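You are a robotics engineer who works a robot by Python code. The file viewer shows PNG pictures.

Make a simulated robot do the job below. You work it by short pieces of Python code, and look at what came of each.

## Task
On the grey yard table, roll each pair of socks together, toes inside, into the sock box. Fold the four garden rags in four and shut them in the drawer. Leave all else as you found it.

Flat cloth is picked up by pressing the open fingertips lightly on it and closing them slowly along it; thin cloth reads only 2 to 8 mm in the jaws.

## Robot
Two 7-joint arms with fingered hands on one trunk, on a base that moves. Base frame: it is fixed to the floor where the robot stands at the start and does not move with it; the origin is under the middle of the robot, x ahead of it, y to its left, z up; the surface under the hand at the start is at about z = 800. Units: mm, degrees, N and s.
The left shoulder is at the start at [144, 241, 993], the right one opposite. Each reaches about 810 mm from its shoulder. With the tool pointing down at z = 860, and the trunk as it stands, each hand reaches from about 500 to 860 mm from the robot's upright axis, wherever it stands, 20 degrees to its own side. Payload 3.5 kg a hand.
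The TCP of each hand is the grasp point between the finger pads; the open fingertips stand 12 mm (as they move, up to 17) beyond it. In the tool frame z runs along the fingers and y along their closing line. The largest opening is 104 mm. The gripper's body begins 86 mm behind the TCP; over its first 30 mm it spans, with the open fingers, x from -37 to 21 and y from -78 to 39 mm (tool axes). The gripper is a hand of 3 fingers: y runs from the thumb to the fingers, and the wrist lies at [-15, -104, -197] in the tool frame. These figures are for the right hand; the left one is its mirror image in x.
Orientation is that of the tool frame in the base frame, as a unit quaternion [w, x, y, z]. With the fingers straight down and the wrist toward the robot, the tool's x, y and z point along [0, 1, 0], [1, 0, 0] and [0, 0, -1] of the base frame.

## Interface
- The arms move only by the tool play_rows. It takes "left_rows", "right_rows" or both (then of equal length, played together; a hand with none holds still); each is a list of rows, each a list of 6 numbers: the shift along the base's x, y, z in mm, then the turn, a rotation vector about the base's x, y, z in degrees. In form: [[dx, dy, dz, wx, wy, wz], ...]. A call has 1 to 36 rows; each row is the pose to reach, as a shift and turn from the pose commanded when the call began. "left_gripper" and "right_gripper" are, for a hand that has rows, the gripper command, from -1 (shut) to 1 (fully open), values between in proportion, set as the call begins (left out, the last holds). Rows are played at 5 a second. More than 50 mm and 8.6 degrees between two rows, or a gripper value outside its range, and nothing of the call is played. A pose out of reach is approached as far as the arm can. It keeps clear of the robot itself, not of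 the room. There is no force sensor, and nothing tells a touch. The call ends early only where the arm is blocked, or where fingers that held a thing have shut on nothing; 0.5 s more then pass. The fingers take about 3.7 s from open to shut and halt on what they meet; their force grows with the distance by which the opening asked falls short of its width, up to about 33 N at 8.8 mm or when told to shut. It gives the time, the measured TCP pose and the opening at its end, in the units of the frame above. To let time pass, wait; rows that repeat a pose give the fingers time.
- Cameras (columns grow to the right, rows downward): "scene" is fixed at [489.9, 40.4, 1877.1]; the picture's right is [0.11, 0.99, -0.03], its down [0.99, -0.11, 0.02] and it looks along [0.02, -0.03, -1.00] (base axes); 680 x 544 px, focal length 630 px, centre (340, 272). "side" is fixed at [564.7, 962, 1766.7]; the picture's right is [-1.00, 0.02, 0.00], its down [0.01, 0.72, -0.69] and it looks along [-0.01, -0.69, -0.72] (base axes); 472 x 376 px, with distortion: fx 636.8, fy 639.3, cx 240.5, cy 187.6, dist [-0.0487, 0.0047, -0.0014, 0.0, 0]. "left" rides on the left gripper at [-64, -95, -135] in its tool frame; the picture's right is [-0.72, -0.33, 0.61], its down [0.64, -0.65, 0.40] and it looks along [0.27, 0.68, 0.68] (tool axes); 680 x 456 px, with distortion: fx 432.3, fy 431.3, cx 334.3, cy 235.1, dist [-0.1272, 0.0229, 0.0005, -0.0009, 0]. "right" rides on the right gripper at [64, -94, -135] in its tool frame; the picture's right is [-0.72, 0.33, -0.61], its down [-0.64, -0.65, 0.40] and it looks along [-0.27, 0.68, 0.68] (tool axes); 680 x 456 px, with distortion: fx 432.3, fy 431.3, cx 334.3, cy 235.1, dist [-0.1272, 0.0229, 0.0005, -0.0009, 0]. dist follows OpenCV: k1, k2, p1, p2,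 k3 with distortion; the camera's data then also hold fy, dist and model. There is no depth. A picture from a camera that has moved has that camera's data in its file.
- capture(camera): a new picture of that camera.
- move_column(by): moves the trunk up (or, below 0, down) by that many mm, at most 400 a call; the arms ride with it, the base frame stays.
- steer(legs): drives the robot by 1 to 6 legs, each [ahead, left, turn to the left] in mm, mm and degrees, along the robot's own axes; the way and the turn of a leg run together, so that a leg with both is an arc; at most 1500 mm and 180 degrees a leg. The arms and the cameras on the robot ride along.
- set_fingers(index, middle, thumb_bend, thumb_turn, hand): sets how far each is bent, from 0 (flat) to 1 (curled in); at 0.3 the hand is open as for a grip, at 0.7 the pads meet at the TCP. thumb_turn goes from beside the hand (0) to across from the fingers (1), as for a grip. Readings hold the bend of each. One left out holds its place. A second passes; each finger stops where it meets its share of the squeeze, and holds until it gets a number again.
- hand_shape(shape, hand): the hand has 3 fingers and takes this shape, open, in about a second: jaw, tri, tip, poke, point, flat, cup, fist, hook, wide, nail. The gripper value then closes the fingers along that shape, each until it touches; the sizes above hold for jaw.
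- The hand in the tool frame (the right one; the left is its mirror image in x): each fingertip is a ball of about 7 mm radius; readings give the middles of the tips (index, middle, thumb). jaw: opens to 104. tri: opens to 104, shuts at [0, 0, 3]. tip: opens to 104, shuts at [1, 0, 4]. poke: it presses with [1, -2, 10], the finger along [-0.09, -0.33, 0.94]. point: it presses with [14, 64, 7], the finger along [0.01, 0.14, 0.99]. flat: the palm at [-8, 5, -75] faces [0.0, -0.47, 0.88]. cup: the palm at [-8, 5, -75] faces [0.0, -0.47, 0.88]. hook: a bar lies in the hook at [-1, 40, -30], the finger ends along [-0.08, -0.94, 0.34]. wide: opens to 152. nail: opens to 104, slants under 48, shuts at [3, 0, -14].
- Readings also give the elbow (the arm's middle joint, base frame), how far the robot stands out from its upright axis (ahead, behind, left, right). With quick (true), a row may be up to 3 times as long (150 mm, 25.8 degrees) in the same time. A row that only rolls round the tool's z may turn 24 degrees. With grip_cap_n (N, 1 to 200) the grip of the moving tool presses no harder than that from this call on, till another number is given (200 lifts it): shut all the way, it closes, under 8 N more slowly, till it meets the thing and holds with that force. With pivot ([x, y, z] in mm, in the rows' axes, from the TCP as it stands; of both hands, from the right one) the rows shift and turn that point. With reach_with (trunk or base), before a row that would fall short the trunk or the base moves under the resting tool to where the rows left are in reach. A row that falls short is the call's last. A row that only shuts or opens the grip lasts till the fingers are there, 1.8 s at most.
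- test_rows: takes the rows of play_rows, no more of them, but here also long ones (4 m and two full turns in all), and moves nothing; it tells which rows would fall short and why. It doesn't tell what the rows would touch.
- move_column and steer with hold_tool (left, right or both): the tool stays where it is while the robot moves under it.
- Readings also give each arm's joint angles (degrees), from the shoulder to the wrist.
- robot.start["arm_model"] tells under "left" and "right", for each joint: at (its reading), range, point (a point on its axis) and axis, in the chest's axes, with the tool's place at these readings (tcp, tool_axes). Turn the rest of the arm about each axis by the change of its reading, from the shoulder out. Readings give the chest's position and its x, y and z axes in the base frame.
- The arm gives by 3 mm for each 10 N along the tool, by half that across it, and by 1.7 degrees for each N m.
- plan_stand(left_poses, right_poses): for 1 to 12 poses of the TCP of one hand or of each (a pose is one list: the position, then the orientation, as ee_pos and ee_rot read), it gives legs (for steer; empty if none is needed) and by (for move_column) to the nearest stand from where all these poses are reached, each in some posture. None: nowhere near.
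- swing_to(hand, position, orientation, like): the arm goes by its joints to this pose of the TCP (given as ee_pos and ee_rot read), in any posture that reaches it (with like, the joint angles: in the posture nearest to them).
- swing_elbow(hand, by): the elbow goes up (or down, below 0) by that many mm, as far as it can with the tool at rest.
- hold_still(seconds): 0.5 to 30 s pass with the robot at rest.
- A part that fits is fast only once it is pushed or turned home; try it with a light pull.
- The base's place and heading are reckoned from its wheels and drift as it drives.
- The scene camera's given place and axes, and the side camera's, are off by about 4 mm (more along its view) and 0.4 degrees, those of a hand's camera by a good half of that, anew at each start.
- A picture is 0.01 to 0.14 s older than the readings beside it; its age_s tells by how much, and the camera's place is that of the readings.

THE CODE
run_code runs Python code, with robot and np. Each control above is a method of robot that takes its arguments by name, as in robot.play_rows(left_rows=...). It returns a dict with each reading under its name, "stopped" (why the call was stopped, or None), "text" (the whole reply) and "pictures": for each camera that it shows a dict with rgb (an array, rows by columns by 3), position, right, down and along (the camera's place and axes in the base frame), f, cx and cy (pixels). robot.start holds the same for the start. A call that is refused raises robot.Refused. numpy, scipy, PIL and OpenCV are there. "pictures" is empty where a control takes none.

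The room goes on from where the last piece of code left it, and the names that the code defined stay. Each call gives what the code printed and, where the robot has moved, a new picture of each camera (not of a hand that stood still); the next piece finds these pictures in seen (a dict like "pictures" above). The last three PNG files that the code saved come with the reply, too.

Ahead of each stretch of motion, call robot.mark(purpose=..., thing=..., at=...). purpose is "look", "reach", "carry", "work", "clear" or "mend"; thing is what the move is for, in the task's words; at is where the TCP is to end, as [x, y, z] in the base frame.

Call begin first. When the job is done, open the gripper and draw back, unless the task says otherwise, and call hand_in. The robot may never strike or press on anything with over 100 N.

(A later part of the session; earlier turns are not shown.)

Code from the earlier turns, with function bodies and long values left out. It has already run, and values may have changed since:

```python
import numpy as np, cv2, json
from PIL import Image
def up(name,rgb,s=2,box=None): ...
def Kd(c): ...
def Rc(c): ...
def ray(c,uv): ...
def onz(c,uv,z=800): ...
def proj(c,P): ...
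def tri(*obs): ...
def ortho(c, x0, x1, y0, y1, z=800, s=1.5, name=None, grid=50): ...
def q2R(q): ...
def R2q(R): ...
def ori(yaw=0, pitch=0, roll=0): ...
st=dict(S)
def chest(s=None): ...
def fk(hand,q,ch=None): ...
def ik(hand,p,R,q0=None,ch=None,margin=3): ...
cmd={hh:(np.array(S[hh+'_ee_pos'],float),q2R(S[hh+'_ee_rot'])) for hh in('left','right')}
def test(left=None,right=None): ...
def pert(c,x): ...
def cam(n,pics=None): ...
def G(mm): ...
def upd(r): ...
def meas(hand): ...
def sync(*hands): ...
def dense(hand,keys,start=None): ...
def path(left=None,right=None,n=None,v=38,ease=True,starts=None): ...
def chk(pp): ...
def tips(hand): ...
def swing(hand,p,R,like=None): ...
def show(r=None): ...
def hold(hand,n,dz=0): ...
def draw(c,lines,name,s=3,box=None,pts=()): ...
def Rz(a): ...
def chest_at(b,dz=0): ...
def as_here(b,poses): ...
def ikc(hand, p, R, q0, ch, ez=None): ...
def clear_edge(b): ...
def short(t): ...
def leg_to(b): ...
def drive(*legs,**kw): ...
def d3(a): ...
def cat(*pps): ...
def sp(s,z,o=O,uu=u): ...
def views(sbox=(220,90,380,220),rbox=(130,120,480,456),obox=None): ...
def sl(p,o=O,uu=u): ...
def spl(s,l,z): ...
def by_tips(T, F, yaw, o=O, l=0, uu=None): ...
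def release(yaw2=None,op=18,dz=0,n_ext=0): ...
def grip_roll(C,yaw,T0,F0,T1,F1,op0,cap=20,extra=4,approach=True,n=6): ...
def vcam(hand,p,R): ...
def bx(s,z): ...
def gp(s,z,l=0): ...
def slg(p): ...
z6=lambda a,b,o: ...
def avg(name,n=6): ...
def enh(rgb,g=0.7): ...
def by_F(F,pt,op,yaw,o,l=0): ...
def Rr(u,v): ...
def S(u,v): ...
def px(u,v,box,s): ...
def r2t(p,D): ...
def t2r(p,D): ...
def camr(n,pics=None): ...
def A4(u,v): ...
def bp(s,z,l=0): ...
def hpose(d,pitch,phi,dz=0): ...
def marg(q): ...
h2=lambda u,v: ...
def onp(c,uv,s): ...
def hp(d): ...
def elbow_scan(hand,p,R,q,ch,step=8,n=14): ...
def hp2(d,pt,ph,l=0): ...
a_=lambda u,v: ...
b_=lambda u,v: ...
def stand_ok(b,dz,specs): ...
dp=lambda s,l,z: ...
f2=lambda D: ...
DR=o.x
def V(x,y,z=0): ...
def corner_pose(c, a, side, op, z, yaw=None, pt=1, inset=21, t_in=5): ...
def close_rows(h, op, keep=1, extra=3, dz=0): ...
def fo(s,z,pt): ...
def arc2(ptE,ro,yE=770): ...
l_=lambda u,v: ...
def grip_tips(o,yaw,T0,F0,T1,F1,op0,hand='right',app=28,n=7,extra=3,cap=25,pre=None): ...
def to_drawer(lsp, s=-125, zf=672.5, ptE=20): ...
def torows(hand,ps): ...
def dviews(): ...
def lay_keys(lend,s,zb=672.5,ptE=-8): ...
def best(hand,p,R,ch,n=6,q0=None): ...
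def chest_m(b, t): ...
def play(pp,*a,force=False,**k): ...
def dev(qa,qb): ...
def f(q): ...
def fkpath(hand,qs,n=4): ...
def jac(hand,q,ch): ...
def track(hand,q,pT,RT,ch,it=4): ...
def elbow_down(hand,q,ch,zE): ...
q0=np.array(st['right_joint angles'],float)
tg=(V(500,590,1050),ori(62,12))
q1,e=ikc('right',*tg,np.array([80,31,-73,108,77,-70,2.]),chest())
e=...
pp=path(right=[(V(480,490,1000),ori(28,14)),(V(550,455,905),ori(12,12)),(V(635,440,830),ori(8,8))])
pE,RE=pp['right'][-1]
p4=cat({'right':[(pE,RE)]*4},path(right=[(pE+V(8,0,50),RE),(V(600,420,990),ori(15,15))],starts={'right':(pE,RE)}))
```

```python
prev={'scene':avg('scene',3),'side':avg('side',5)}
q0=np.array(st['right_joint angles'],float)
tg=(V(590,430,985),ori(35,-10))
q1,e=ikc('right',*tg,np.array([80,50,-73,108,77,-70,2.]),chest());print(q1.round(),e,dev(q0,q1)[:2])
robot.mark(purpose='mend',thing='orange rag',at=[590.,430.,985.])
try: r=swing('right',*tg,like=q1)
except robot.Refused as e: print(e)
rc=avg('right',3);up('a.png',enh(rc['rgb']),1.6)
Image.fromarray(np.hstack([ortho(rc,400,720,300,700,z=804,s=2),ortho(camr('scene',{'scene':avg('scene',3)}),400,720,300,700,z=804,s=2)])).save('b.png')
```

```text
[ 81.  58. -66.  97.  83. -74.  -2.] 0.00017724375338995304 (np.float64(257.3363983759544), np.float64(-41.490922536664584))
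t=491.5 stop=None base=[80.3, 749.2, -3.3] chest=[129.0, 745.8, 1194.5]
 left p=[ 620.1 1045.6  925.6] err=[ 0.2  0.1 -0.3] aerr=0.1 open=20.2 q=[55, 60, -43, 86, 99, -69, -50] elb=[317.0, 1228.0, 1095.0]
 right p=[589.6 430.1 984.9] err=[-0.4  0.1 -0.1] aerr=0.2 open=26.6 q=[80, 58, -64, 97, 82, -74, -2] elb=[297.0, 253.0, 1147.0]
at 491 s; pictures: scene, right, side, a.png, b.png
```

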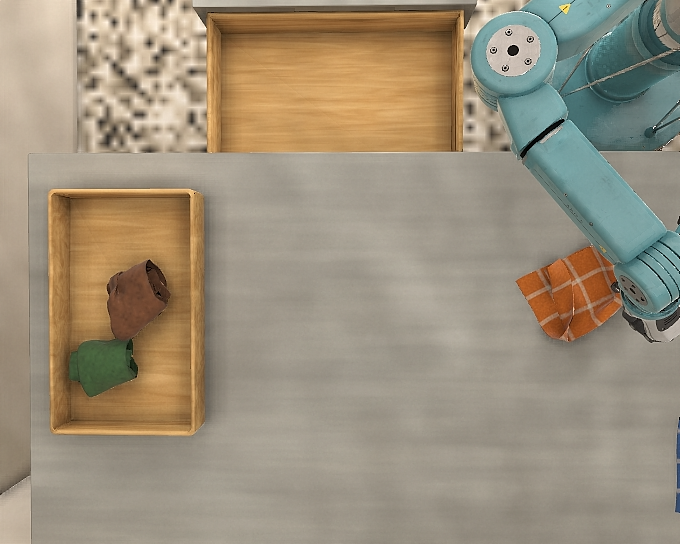

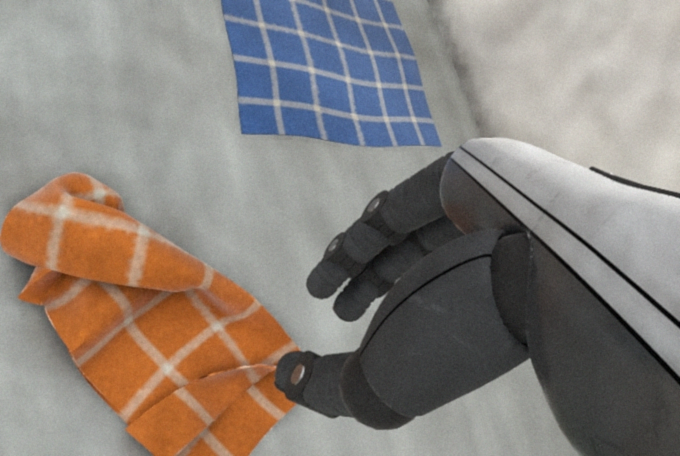

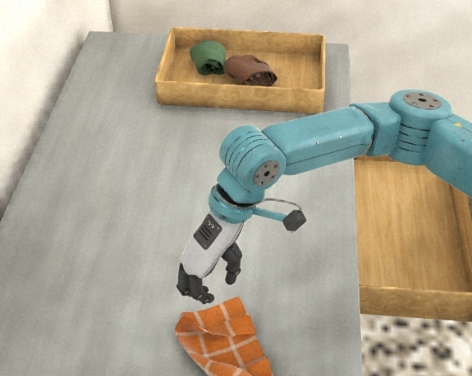

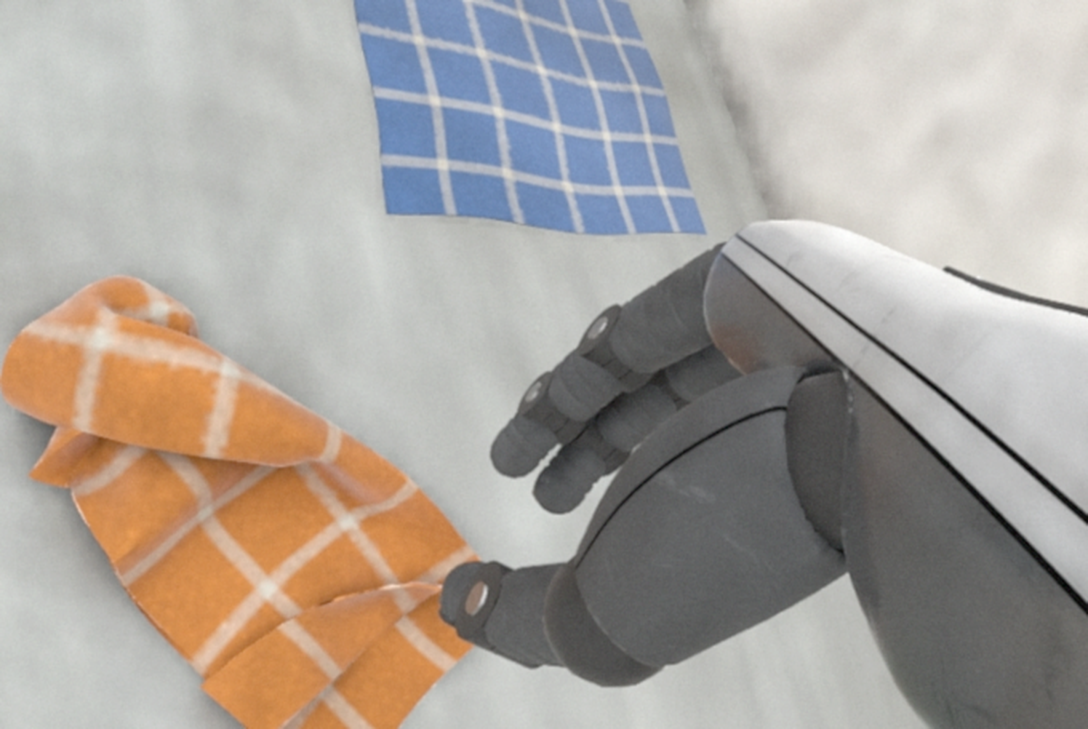

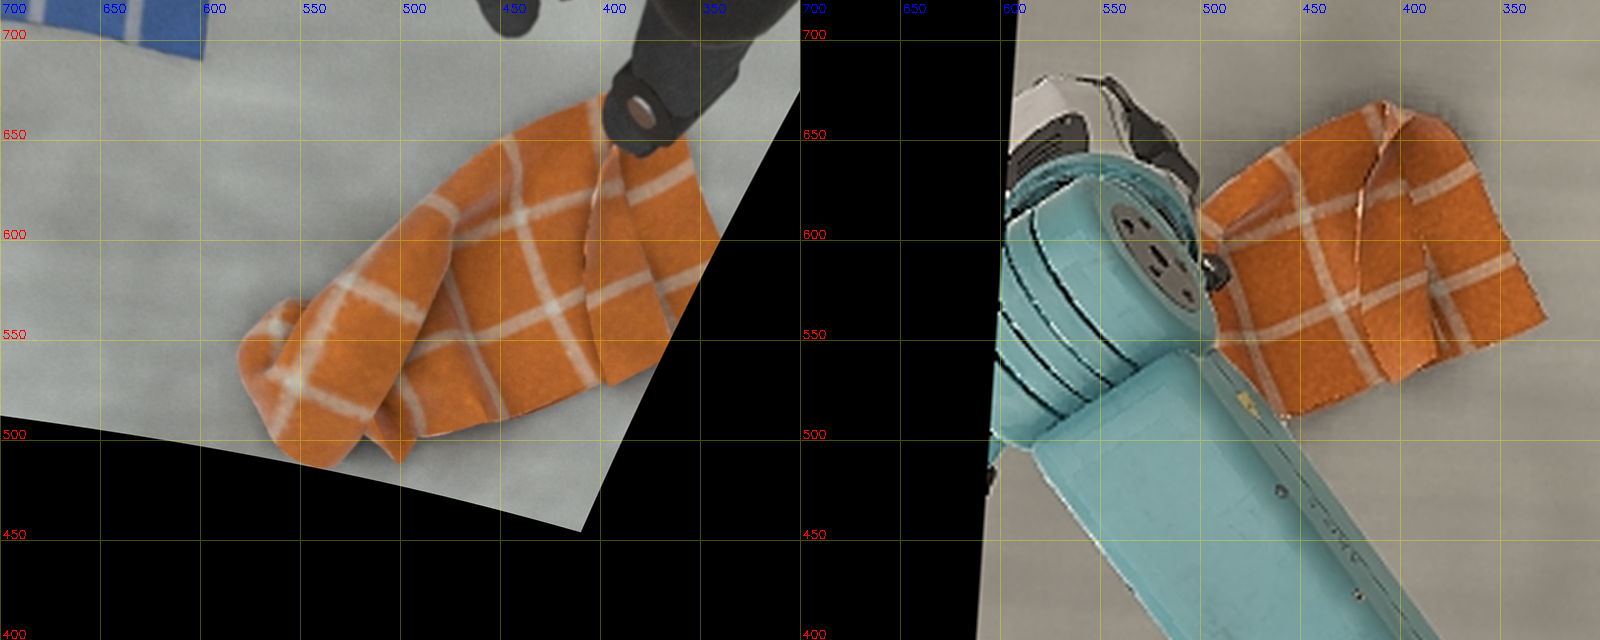

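```python
QR=np.array([80,40,-75,100,85,-62,-10.]);QL=np.array([75,40,-70,95,90,-62,-30.])
def seq_ok(b,t,specs):
    ch=chest_m(b,t);out=[]
    for hand,pts in specs:
        q=(QR if hand=='right' else QL).copy();o_=[]
        for p,y,pt in pts:
            q,e=ikc(hand,np.array(p,float),ori(y,pt),q,ch);o_.append(round(marg(q)) if e<1 else -round(e))
        out.append(o_)
    return out
for b in((85,600,-10),(85,600,-16)):
  for t in(1,.5,.3):
    h=b[2];F=lambda a,l,z:V(b[0],b[1],z)+d3(h)*a+d3(h+90)*l
    sp=[('right',[(V(575,340,811),22,0),(F(590,-125,1085),h+80,0),(F(590,-125,1085),h+45,0),(F(450,-125,950),h+80,0),(F(585,-125,820),h+80,0),(F(480,0,811),h+90,0),(F(575,0,811),h+90,0)]),
        ('left',[(V(540,400,815),0,0),(V(540,400,815),-70,0),(F(590,125,1085),h-80,0),(F(450,125,950),h-80,0),(F(585,125,820),h-80,0),(F(480,0,811),h-90,0),(F(575,0,811),h-90,0)])]
    print(b,t,seq_ok(b,t,sp),clear_edge(r2t(V(b[0],b[1]),DR)))
```

```text
(85, 600, -10) 1 [[45, 31, 43, 35, 47, 44, 26], [12, 28, 32, 34, 48, 45, 27]] 275.80326934800877
(85, 600, -10) 0.5 [[27, 24, 35, 25, 52, 45, 40], [12, 31, 28, 25, 57, 45, 41]] 275.80326934800877
(85, 600, -10) 0.3 [[21, 20, 30, 24, 46, 39, 43], [12, 29, 27, 24, 45, 39, 43]] 275.80326934800877
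(85, 600, -16) 1 [[52, 31, 44, 35, 47, 44, 26], [19, 37, 33, 34, 48, 45, 27]] 275.80326934800877
(85, 600, -16) 0.5 [[33, 23, 34, 25, 51, 45, 40], [18, 35, 34, 25, 56, 45, 41]] 275.80326934800877
(85, 600, -16) 0.3 [[28, 21, 31, 24, 47, 39, 43], [19, 36, 26, 24, 51, 39, 43]] 275.80326934800877
at 491 s; pictures: none, as the robot has not moved
```

```python
robot.mark(purpose='mend',thing='orange rag',at=[520.,420.,900.])
r=drive(leg_to((85,600,-14)))
r=robot.move_column(by=-95,hold_tool='both');upd(r);sync();show();print(r['stopped'])
c_m=chest_m(st['robot x, y, heading'],.5);print(c_m[0],chest()[0],chest()[1][:,2],c_m[1][:,2])
```

```text
t=493.1 stop=None base=[80.9, 601.0, -13.9] chest=[130.9, 586.6, 1194.4]
 left p=[667.9 793.2 925.7] err=[0. 0. 0.] aerr=0.0 open=20.2 q=[55, 60, -43, 86, 99, -69, -50] elb=[402.0, 1027.0, 1095.0]
 right p=[527.3 193.3 984.8] err=[0. 0. 0.] aerr=0.0 open=26.6 q=[80, 58, -64, 97, 82, -74, -2] elb=[207.0, 72.0, 1147.0]
t=495.3 stop=None base=[80.9, 600.5, -13.9] chest=[162.9, 578.5, 1099.5]
 left p=[667.9 793.2 926.3] err=[0. 0. 0.] aerr=0.0 open=20.2 q=[66, 67, -38, 97, 103, -78, -39] elb=[423.0, 1040.0, 1033.0]
 right p=[527.4 192.8 985.7] err=[0. 0. 0.] aerr=0.0 open=26.6 q=[94, 59, -58, 102, 89, -87, 3] elb=[233.0, 58.0, 1082.0]
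None
[ 165.26827802  579.4737846  1097.1       ] [ 162.9  578.5 1099.5] [ 0.2216 -0.0552  0.9736] [ 0.23630238 -0.05896038  0.9698891 ]
at 495 s; pictures: scene, right, left, side
```

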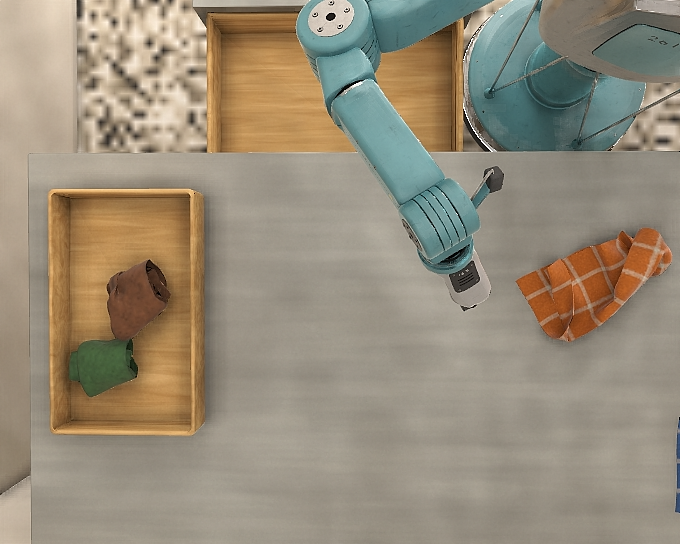

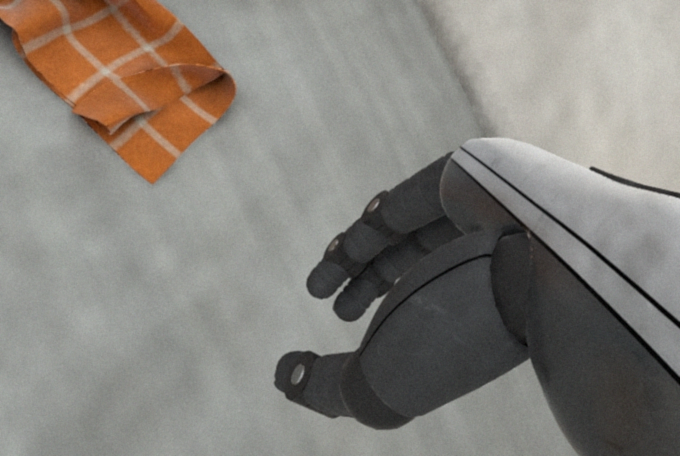

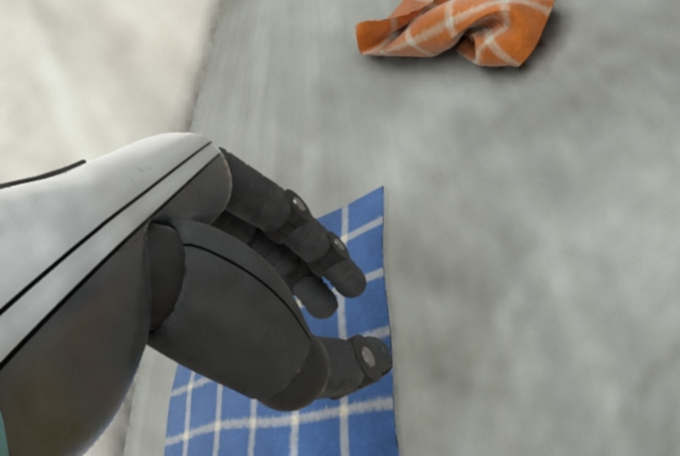

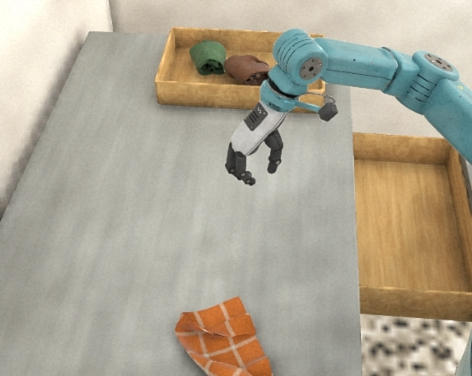

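```python
pics={n:avg(n,4) for n in('scene','side','right','left')}
up('a.png',enh(pics['right']['rgb']),5,(20,20,260,200));up('b.png',enh(pics['scene']['rgb']),7,(505,215,680,350))
sd=camr('side',pics);im=enh(pics['side']['rgb']);box=(210,120,310,200);s=10
I=Image.fromarray(im).crop(box).resize((1000,800),Image.LANCZOS);A=np.array(I)
for t in tips('right'):
    u,v=proj(sd,t).ravel()[:2];cv2.circle(A,(int((u+.5-box[0])*s),int((v+.5-box[1])*s)),6,(255,0,0),-1)
Image.fromarray(A).save('c.png')
print(onz(pics['right'],(153,183),801),onz(camr('scene',pics),(516,281),801),onz(sd,(239,296.5),801))
```

```text
[561.87708538 323.58353244 801.        ] [561.40252117 329.07855487 801.        ] [558.81590114 325.11231152 801.        ]
at 495 s; pictures: a.png, b.png, c.png
```

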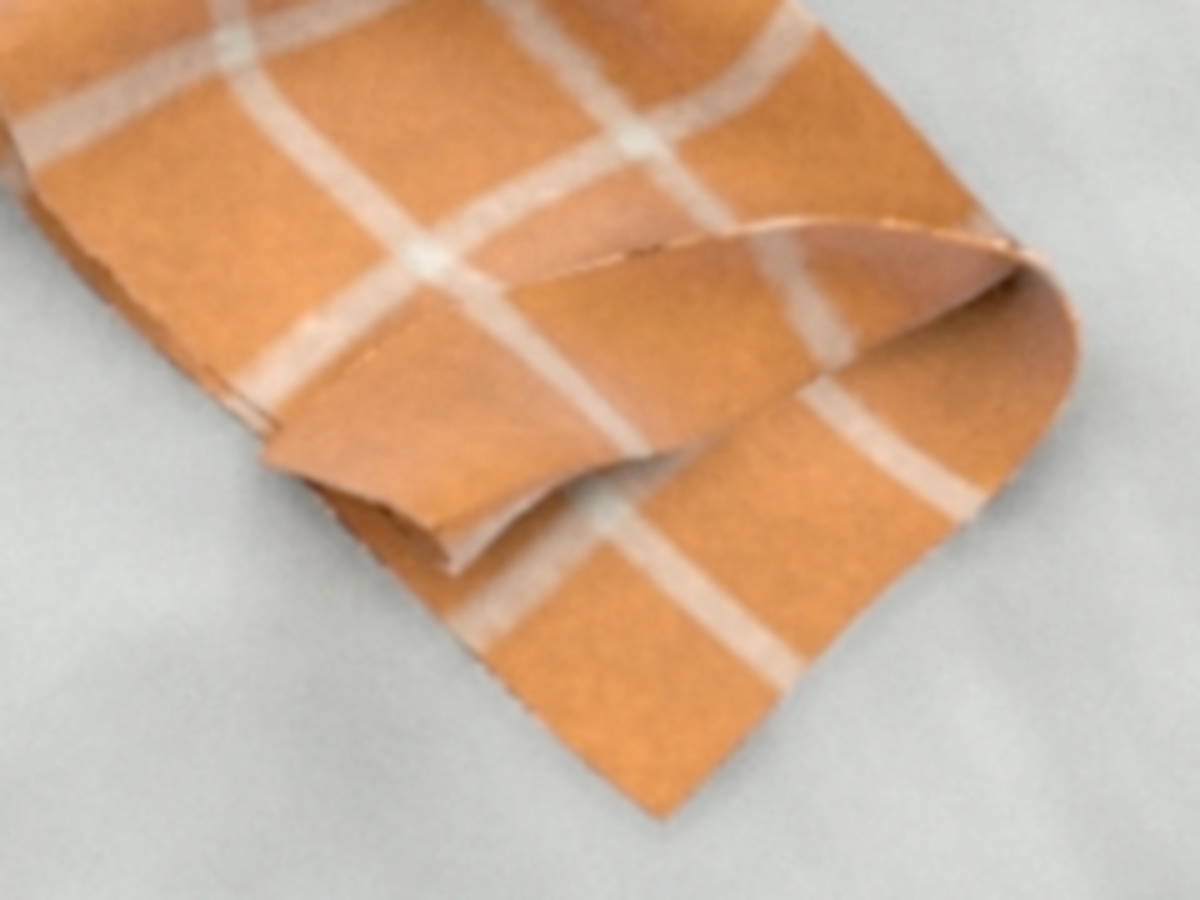

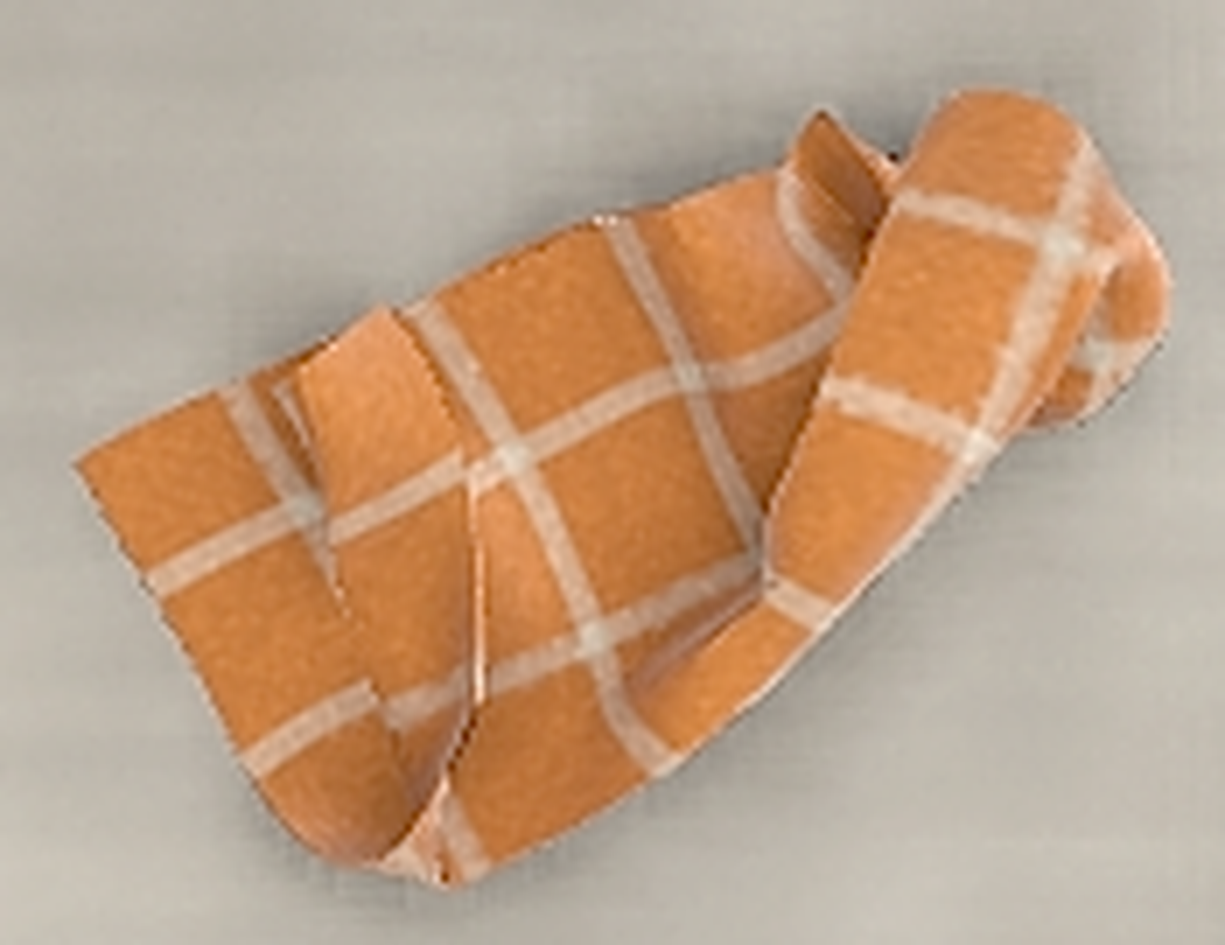

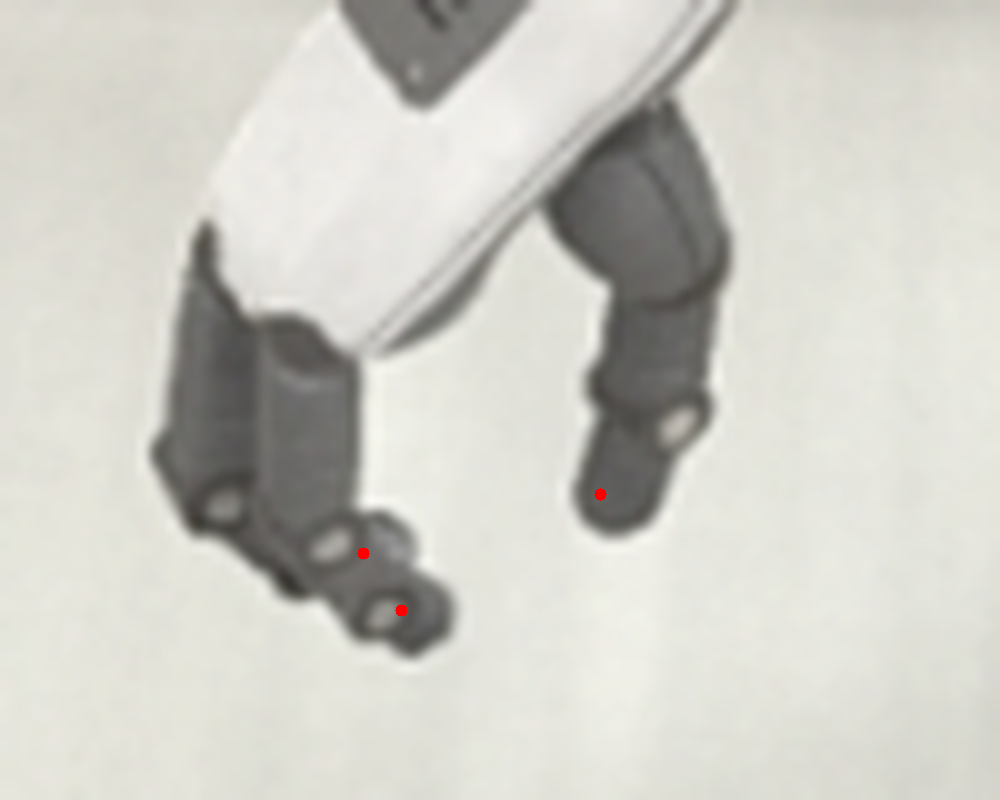

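```python
DR=(DR[0]-2.0,DR[1]+3.0,DR[2])
rc=pics['right'];sc=camr('scene',pics);sd=camr('side',pics)
for nm,a,b in(('T',(262,460),(387,305)),('side fold',(435,530),(297,367)),('crease',(452,572),(278,383)),('edge stripe1',(497,292),(462,458)),('edge stripe2',(765,228),(480,690)),('fold stripe1',(640,455),(330,530)),('B',(660,822),(72,462)),('cross',(428,260),(512,460))):
    print(nm,tri((rc,(20+a[0]/5-.5,20+a[1]/5-.5)),(sc,(505+b[0]/7-.5,215+b[1]/7-.5))))
```

```text
T (array([530.9, 404.5, 793. ]), [0.3, 0.3])
side fold (array([543.5, 374.6, 816.1]), [0.6, 0.6])
crease (array([547.5, 373.7, 802.4]), [0.8, 0.8])
edge stripe1 (array([568.1, 410.5, 819.8]), [0.9, 0.9])
edge stripe2 (array([623.1, 416. , 811.4]), [1.7, 1.7])
fold stripe1 (array([583.2, 382.5, 807.9]), [0.2, 0.2])
B (array([562.9, 325.6, 794.3]), [0.2, 0.2])
cross (array([570.1, 431.5, 796.4]), [0.5, 0.5])
at 495 s; pictures: none, as the robot has not moved
```

```python
b=st['robot x, y, heading'];h=b[2];F=lambda a,l,z:V(b[0],b[1],z)+d3(h)*a+d3(h+90)*l
print(seq_ok(b,.5,[('left',[(V(556,392,815),-78,0),(F(590,125,1085),h-120,0),(F(560,125,1085),h-120,0),(F(430,125,950),h-120,0),(F(560,125,820),h-120,0),(F(590,125,820),h-120,0)])]))
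o=V(556,391);yaw=-76
robot.mark(purpose='mend',thing='orange rag',at=[557.,385.,816.])
ok=grip_tips(o,yaw,(-36,812),(31,811.5),(-1,812),(14,812),52,hand='left',app=40,n=16,pre=[(V(575,520,915),ori(-76,0))])
p,R=cmd['left']
Bp=corner_pose((562,325),22,1,26,811)
pl=path(left=[(p+V(0,10,35),R),(V(572,470,885),ori(-85,0))],right=[(V(560,290,930),ori(22,-3)),(Bp[0]+V(-4,-8,50),Bp[1])],n=9)
if ok: r=play(pl,rg=26)
up('b.png',enh(avg('right',2)['rgb']),1.6);up('c.png',enh(avg('left',2)['rgb']),1.6);up('a.png',enh(avg('side',4)['rgb']),5,(130,200,330,376))
```

```text
[[36, 2, 8, 26, 28, 25]]
set [[30.6, -6.6, 810.9], [32.5, 10.3, 810.1], [-35.8, -0.3, 811.5]] [-0.  -0.5 -0.5]
shut [[-6.5, 1.4, 4.1], [8.7, 3.7, 4.5], [1.3, -9.9, 3.4]] 0.0 [-0.4 -0.1 -0.3]
t=506.2 stop=None base=[84.9, 598.5, -14.3] chest=[163.1, 578.3, 1099.4]
 left p=[572.  469.4 884. ] err=[ 0.  -0.6 -1. ] aerr=0.3 open=0.0 q=[78, 22, -60, 102, 70, -75, -1] elb=[521.0, 832.0, 984.0]
 right p=[573.4 346.5 860.4] err=[-0.4  0.5 -0.6] aerr=0.4 open=26.6 q=[79, 46, -68, 115, 58, -68, 31] elb=[284.0, 97.0, 1010.0]
at 506 s; pictures: scene, right, left, side, b.png, c.png, a.png
```

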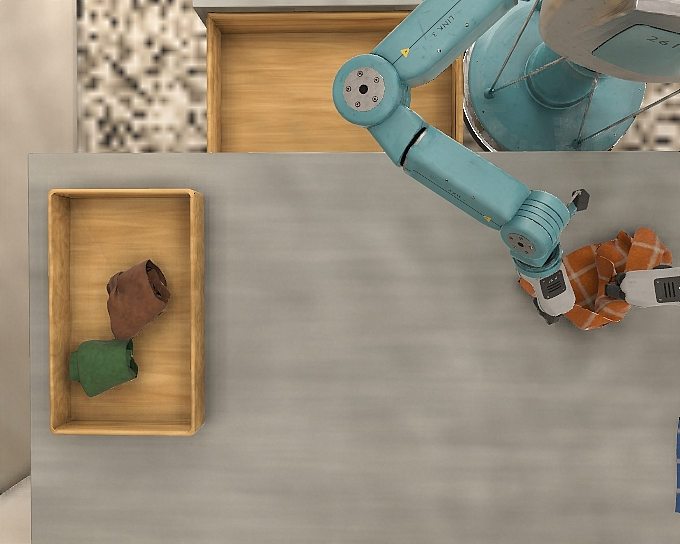

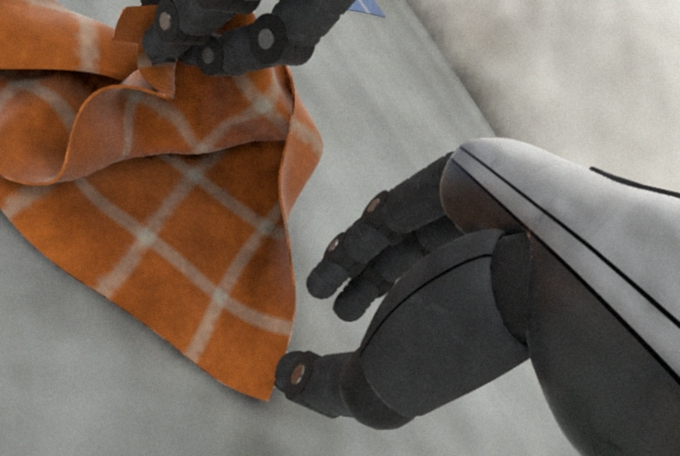

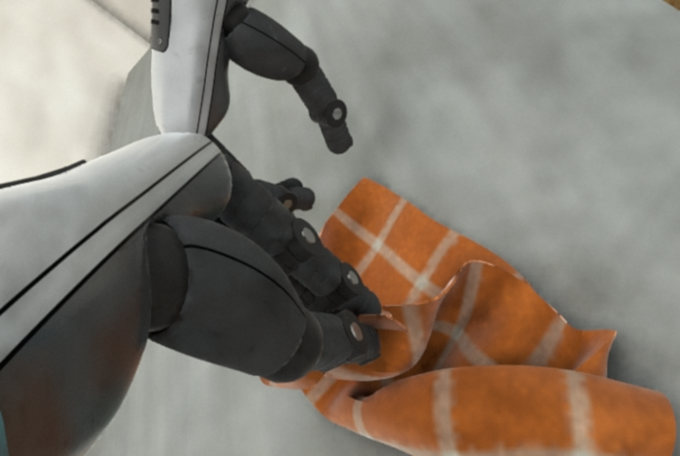

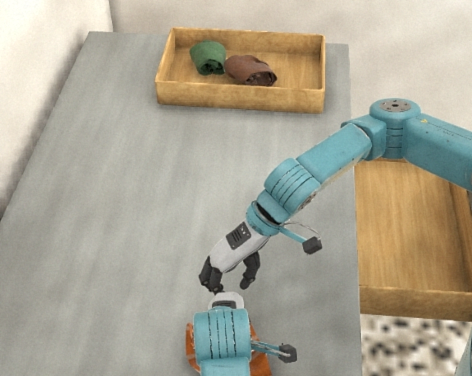

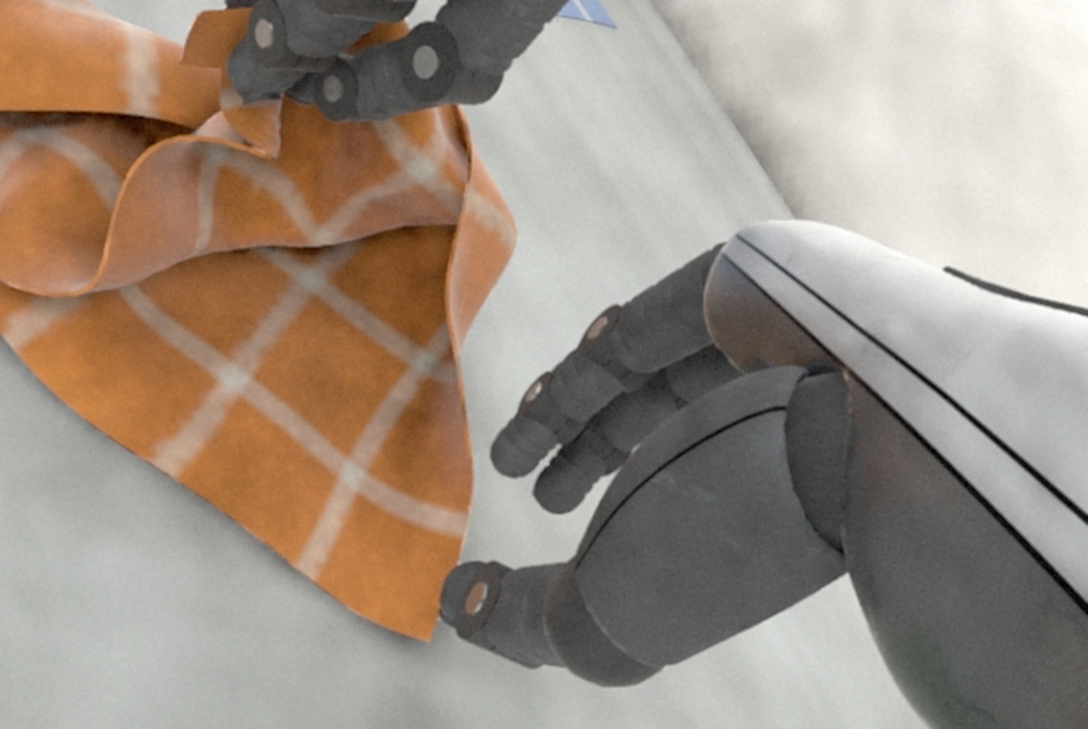

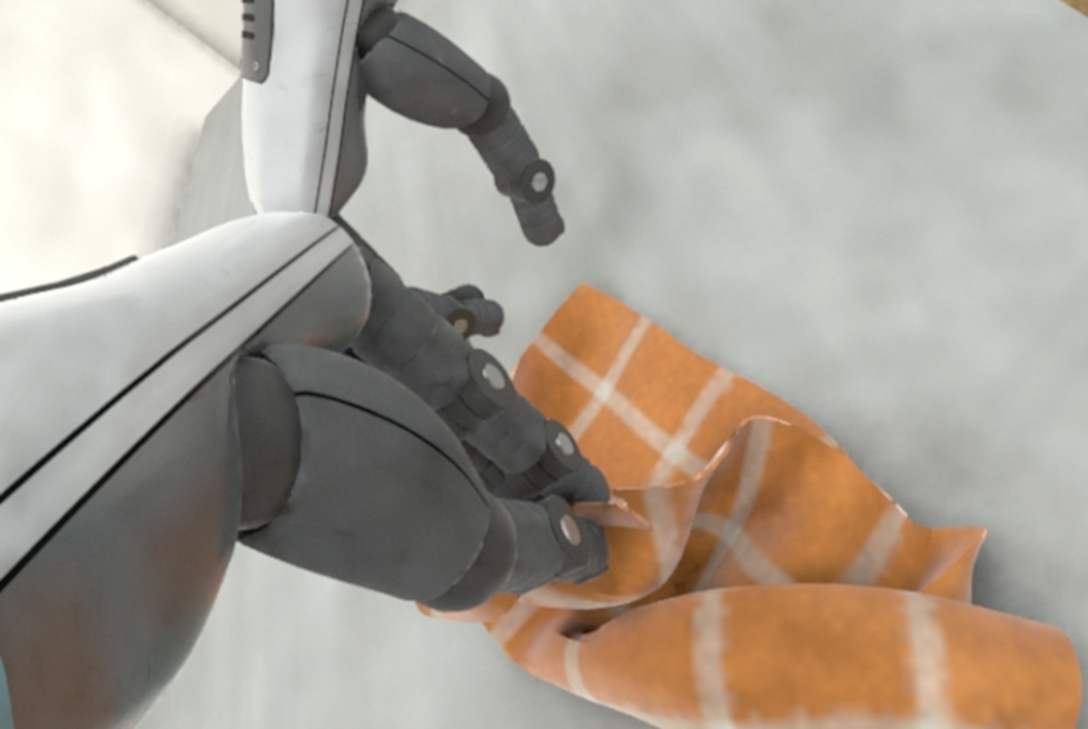

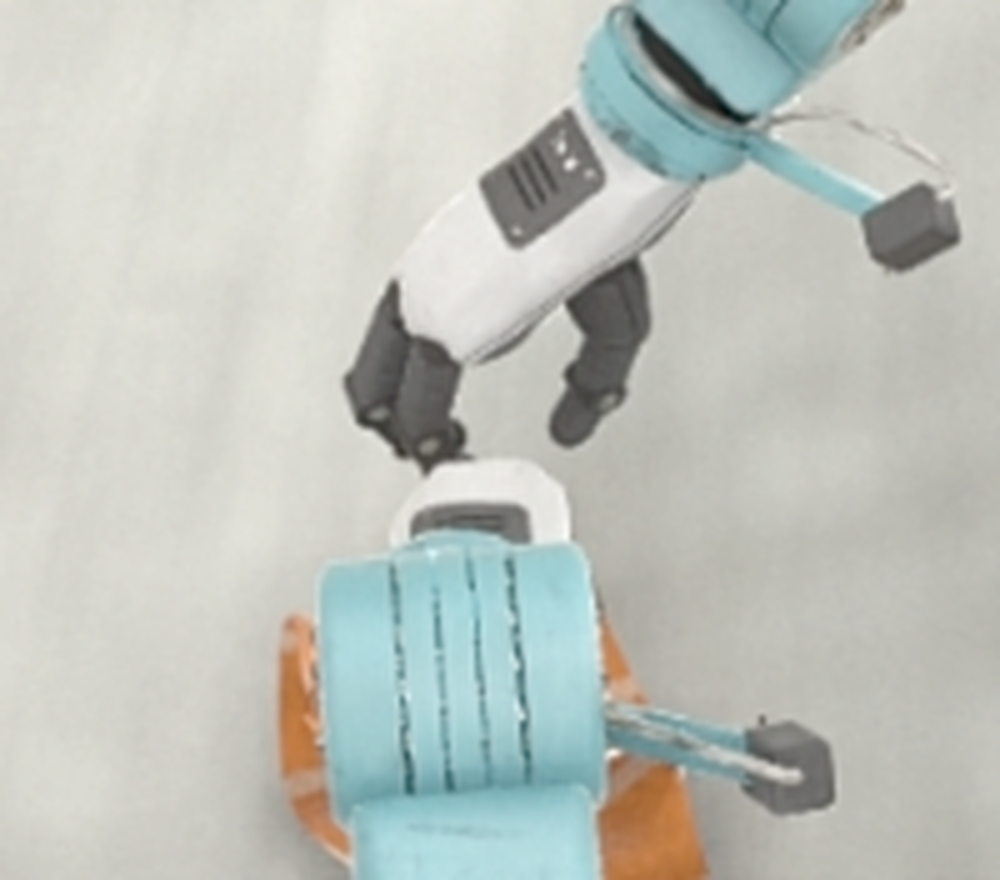

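```python
rc=seen['right'];B=onz(rc,(269,401),801);e1=onz(rc,(290,335),802);e2=onz(rc,(190,361),801)
a1=np.degrees(np.arctan2(*(e1-B)[1::-1]));a2=np.degrees(np.arctan2(*(e2-B)[1::-1]));print(B,a1,a2,tri((rc,(269,401)),(seen['left'],(363,179))))
Bp=corner_pose(B,a2-90,1,26,811,inset=18)
robot.mark(purpose='mend',thing='orange rag',at=[float(x) for x in Bp[0]])
r=play(path(right=[(Bp[0]+V(0,0,20),Bp[1]),Bp],n=5),quiet=True);print((meas('right')[0]-cmd['right'][0]).round(1))
r=play({'right':close_rows('right',26,keep=1)},rg=0,grip_cap_n=25,quiet=True)
p,R=cmd['right'];r=play(path(right=[(p+V(0,0,45),R)],n=3))
up('b.png',enh(avg('right',2)['rgb']),1.6);up('c.png',enh(avg('left',2)['rgb']),1.6)
```

```text
[566.35497434 320.96428523 801.        ] 30.509518087295266 119.57153141910858 (array([564.9, 321.7, 804.7]), [0.5, 0.5])
[0.  0.3 1.7]
t=511.8 stop=None base=[84.9, 598.5, -14.3] chest=[163.1, 578.5, 1099.4]
 left p=[571.7 469.3 884.3] err=[-0.3 -0.7 -0.7] aerr=0.2 open=0.0 q=[78, 22, -60, 102, 70, -75, -1] elb=[521.0, 832.0, 984.0]
 right p=[589.8 356.2 855.2] err=[-0.3  1.1 -0.8] aerr=0.4 open=0.0 q=[79, 42, -67, 108, 63, -65, 19] elb=[296.0, 108.0, 1006.0]
at 512 s; pictures: scene, right, side, b.png, c.png
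```

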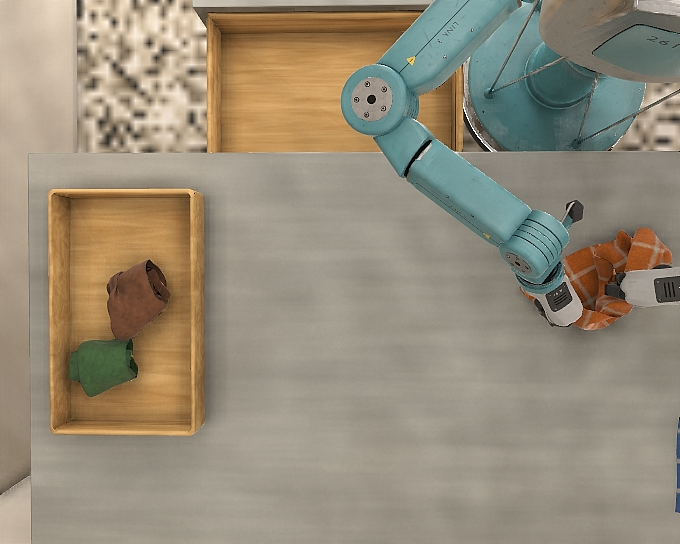

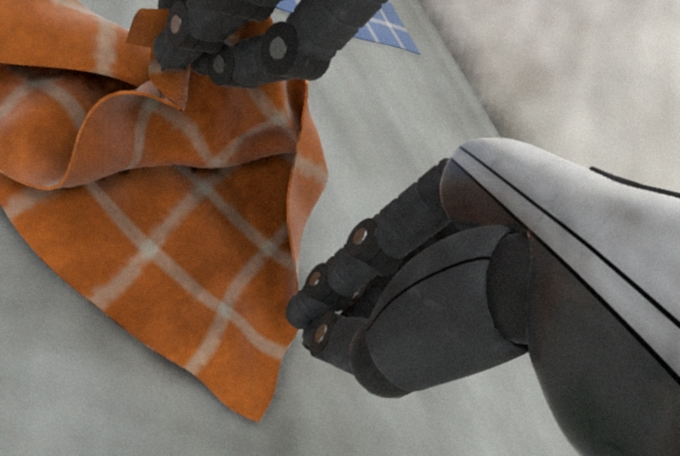

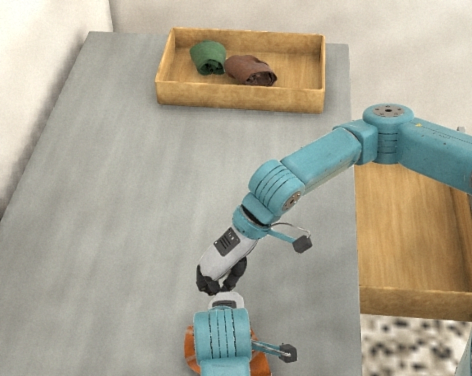

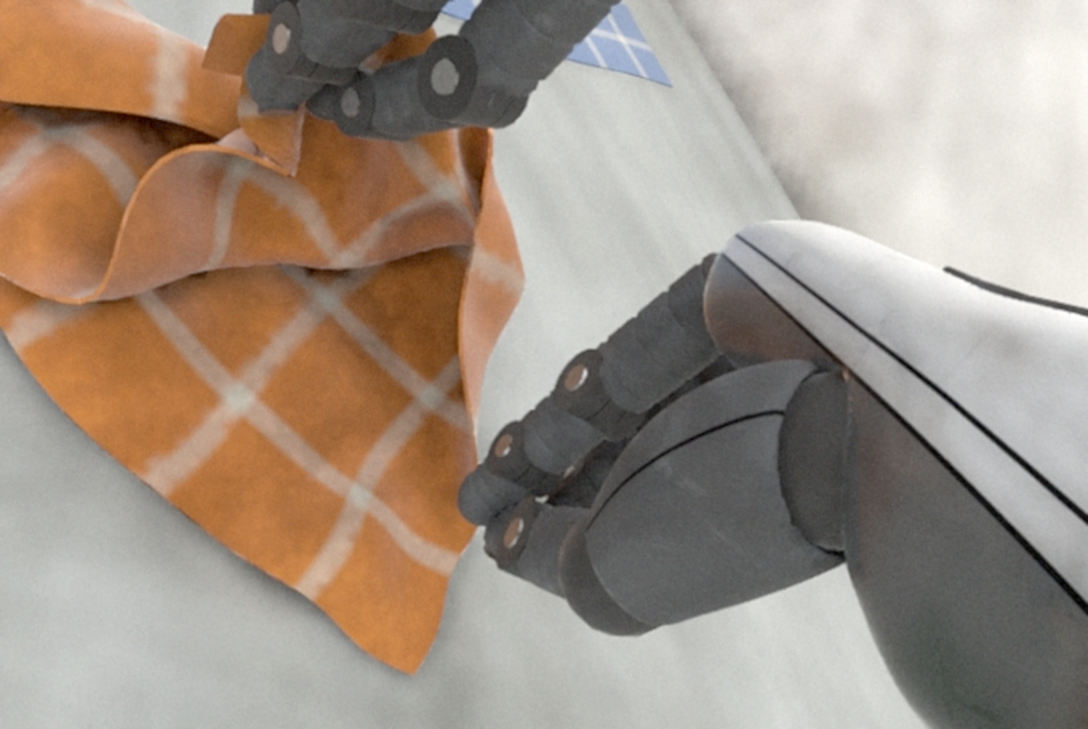

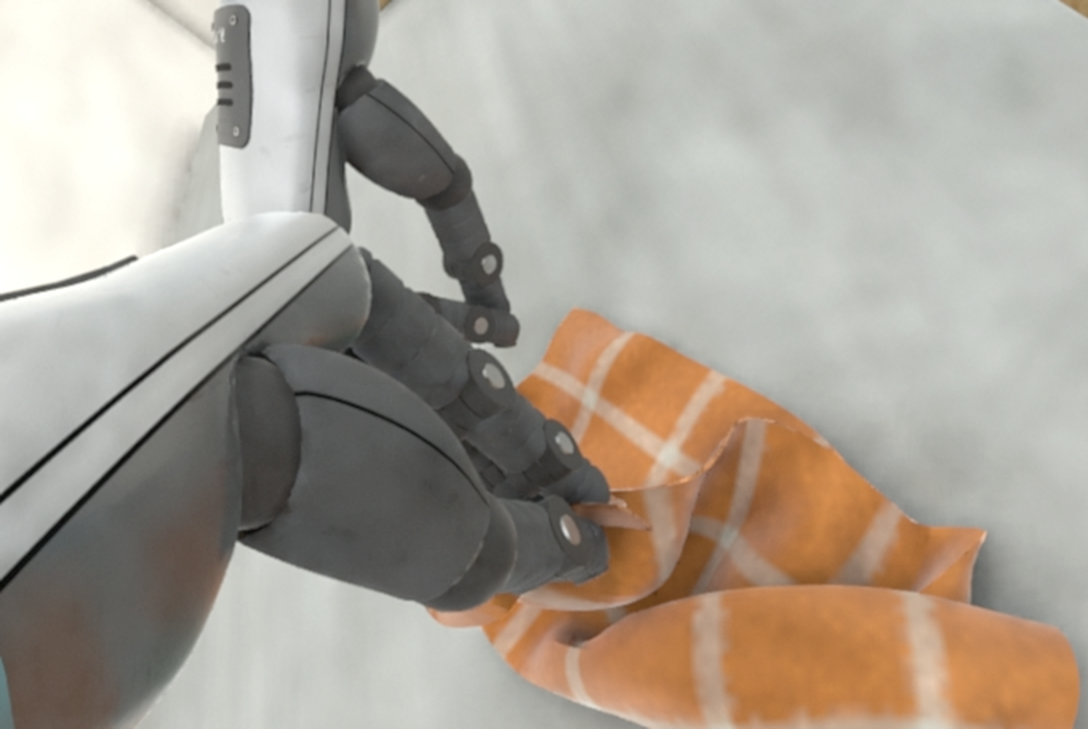

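```python
rc=seen['right'];B=onz(rc,(259,421),801);e2=onz(rc,(100,308),801);a2=np.degrees(np.arctan2(*(e2-B)[1::-1]));print(B,a2)
Bp=corner_pose(B,a2-90,1,38,810.3,inset=20,t_in=9)
robot.mark(purpose='mend',thing='orange rag',at=[float(x) for x in Bp[0]])
r=play(path(right=[(Bp[0]+V(0,0,22),Bp[1]),Bp],n=7),rg=38,quiet=True);print((meas('right')[0]-cmd['right'][0]).round(1),tips('right').round(1))
r=play({'right':close_rows('right',38,keep=0)},rg=0,grip_cap_n=25,quiet=True)
up('a.png',enh(avg('right',2)['rgb']),1.6)
p,R=cmd['right'];r=play(path(right=[(p+V(0,0,40),R)],n=3))
up('b.png',enh(avg('right',2)['rgb']),1.6);up('c.png',enh(avg('left',2)['rgb']),1.6)
```

```text
[573.24532144 325.67750349 801.        ] 118.9160120381031
[1.1 1.4 2.8] [[615.7 379.7 809.6]
 [624.8 365.1 810.2]
 [571.3 348.1 808.8]]
t=518.3 stop=None base=[84.9, 598.5, -14.3] chest=[162.8, 578.5, 1099.8]
 left p=[571.6 469.3 884.5] err=[-0.4 -0.7 -0.5] aerr=0.2 open=0.0 q=[78, 22, -60, 102, 70, -75, -1] elb=[521.0, 831.9, 985.0]
 right p=[594.7 361.8 849.3] err=[ 0.1  1.5 -1. ] aerr=0.2 open=0.0 q=[79, 41, -68, 107, 62, -64, 20] elb=[301.0, 112.0, 1004.0]
at 519 s; pictures: scene, right, side, a.png, b.png, c.png
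```

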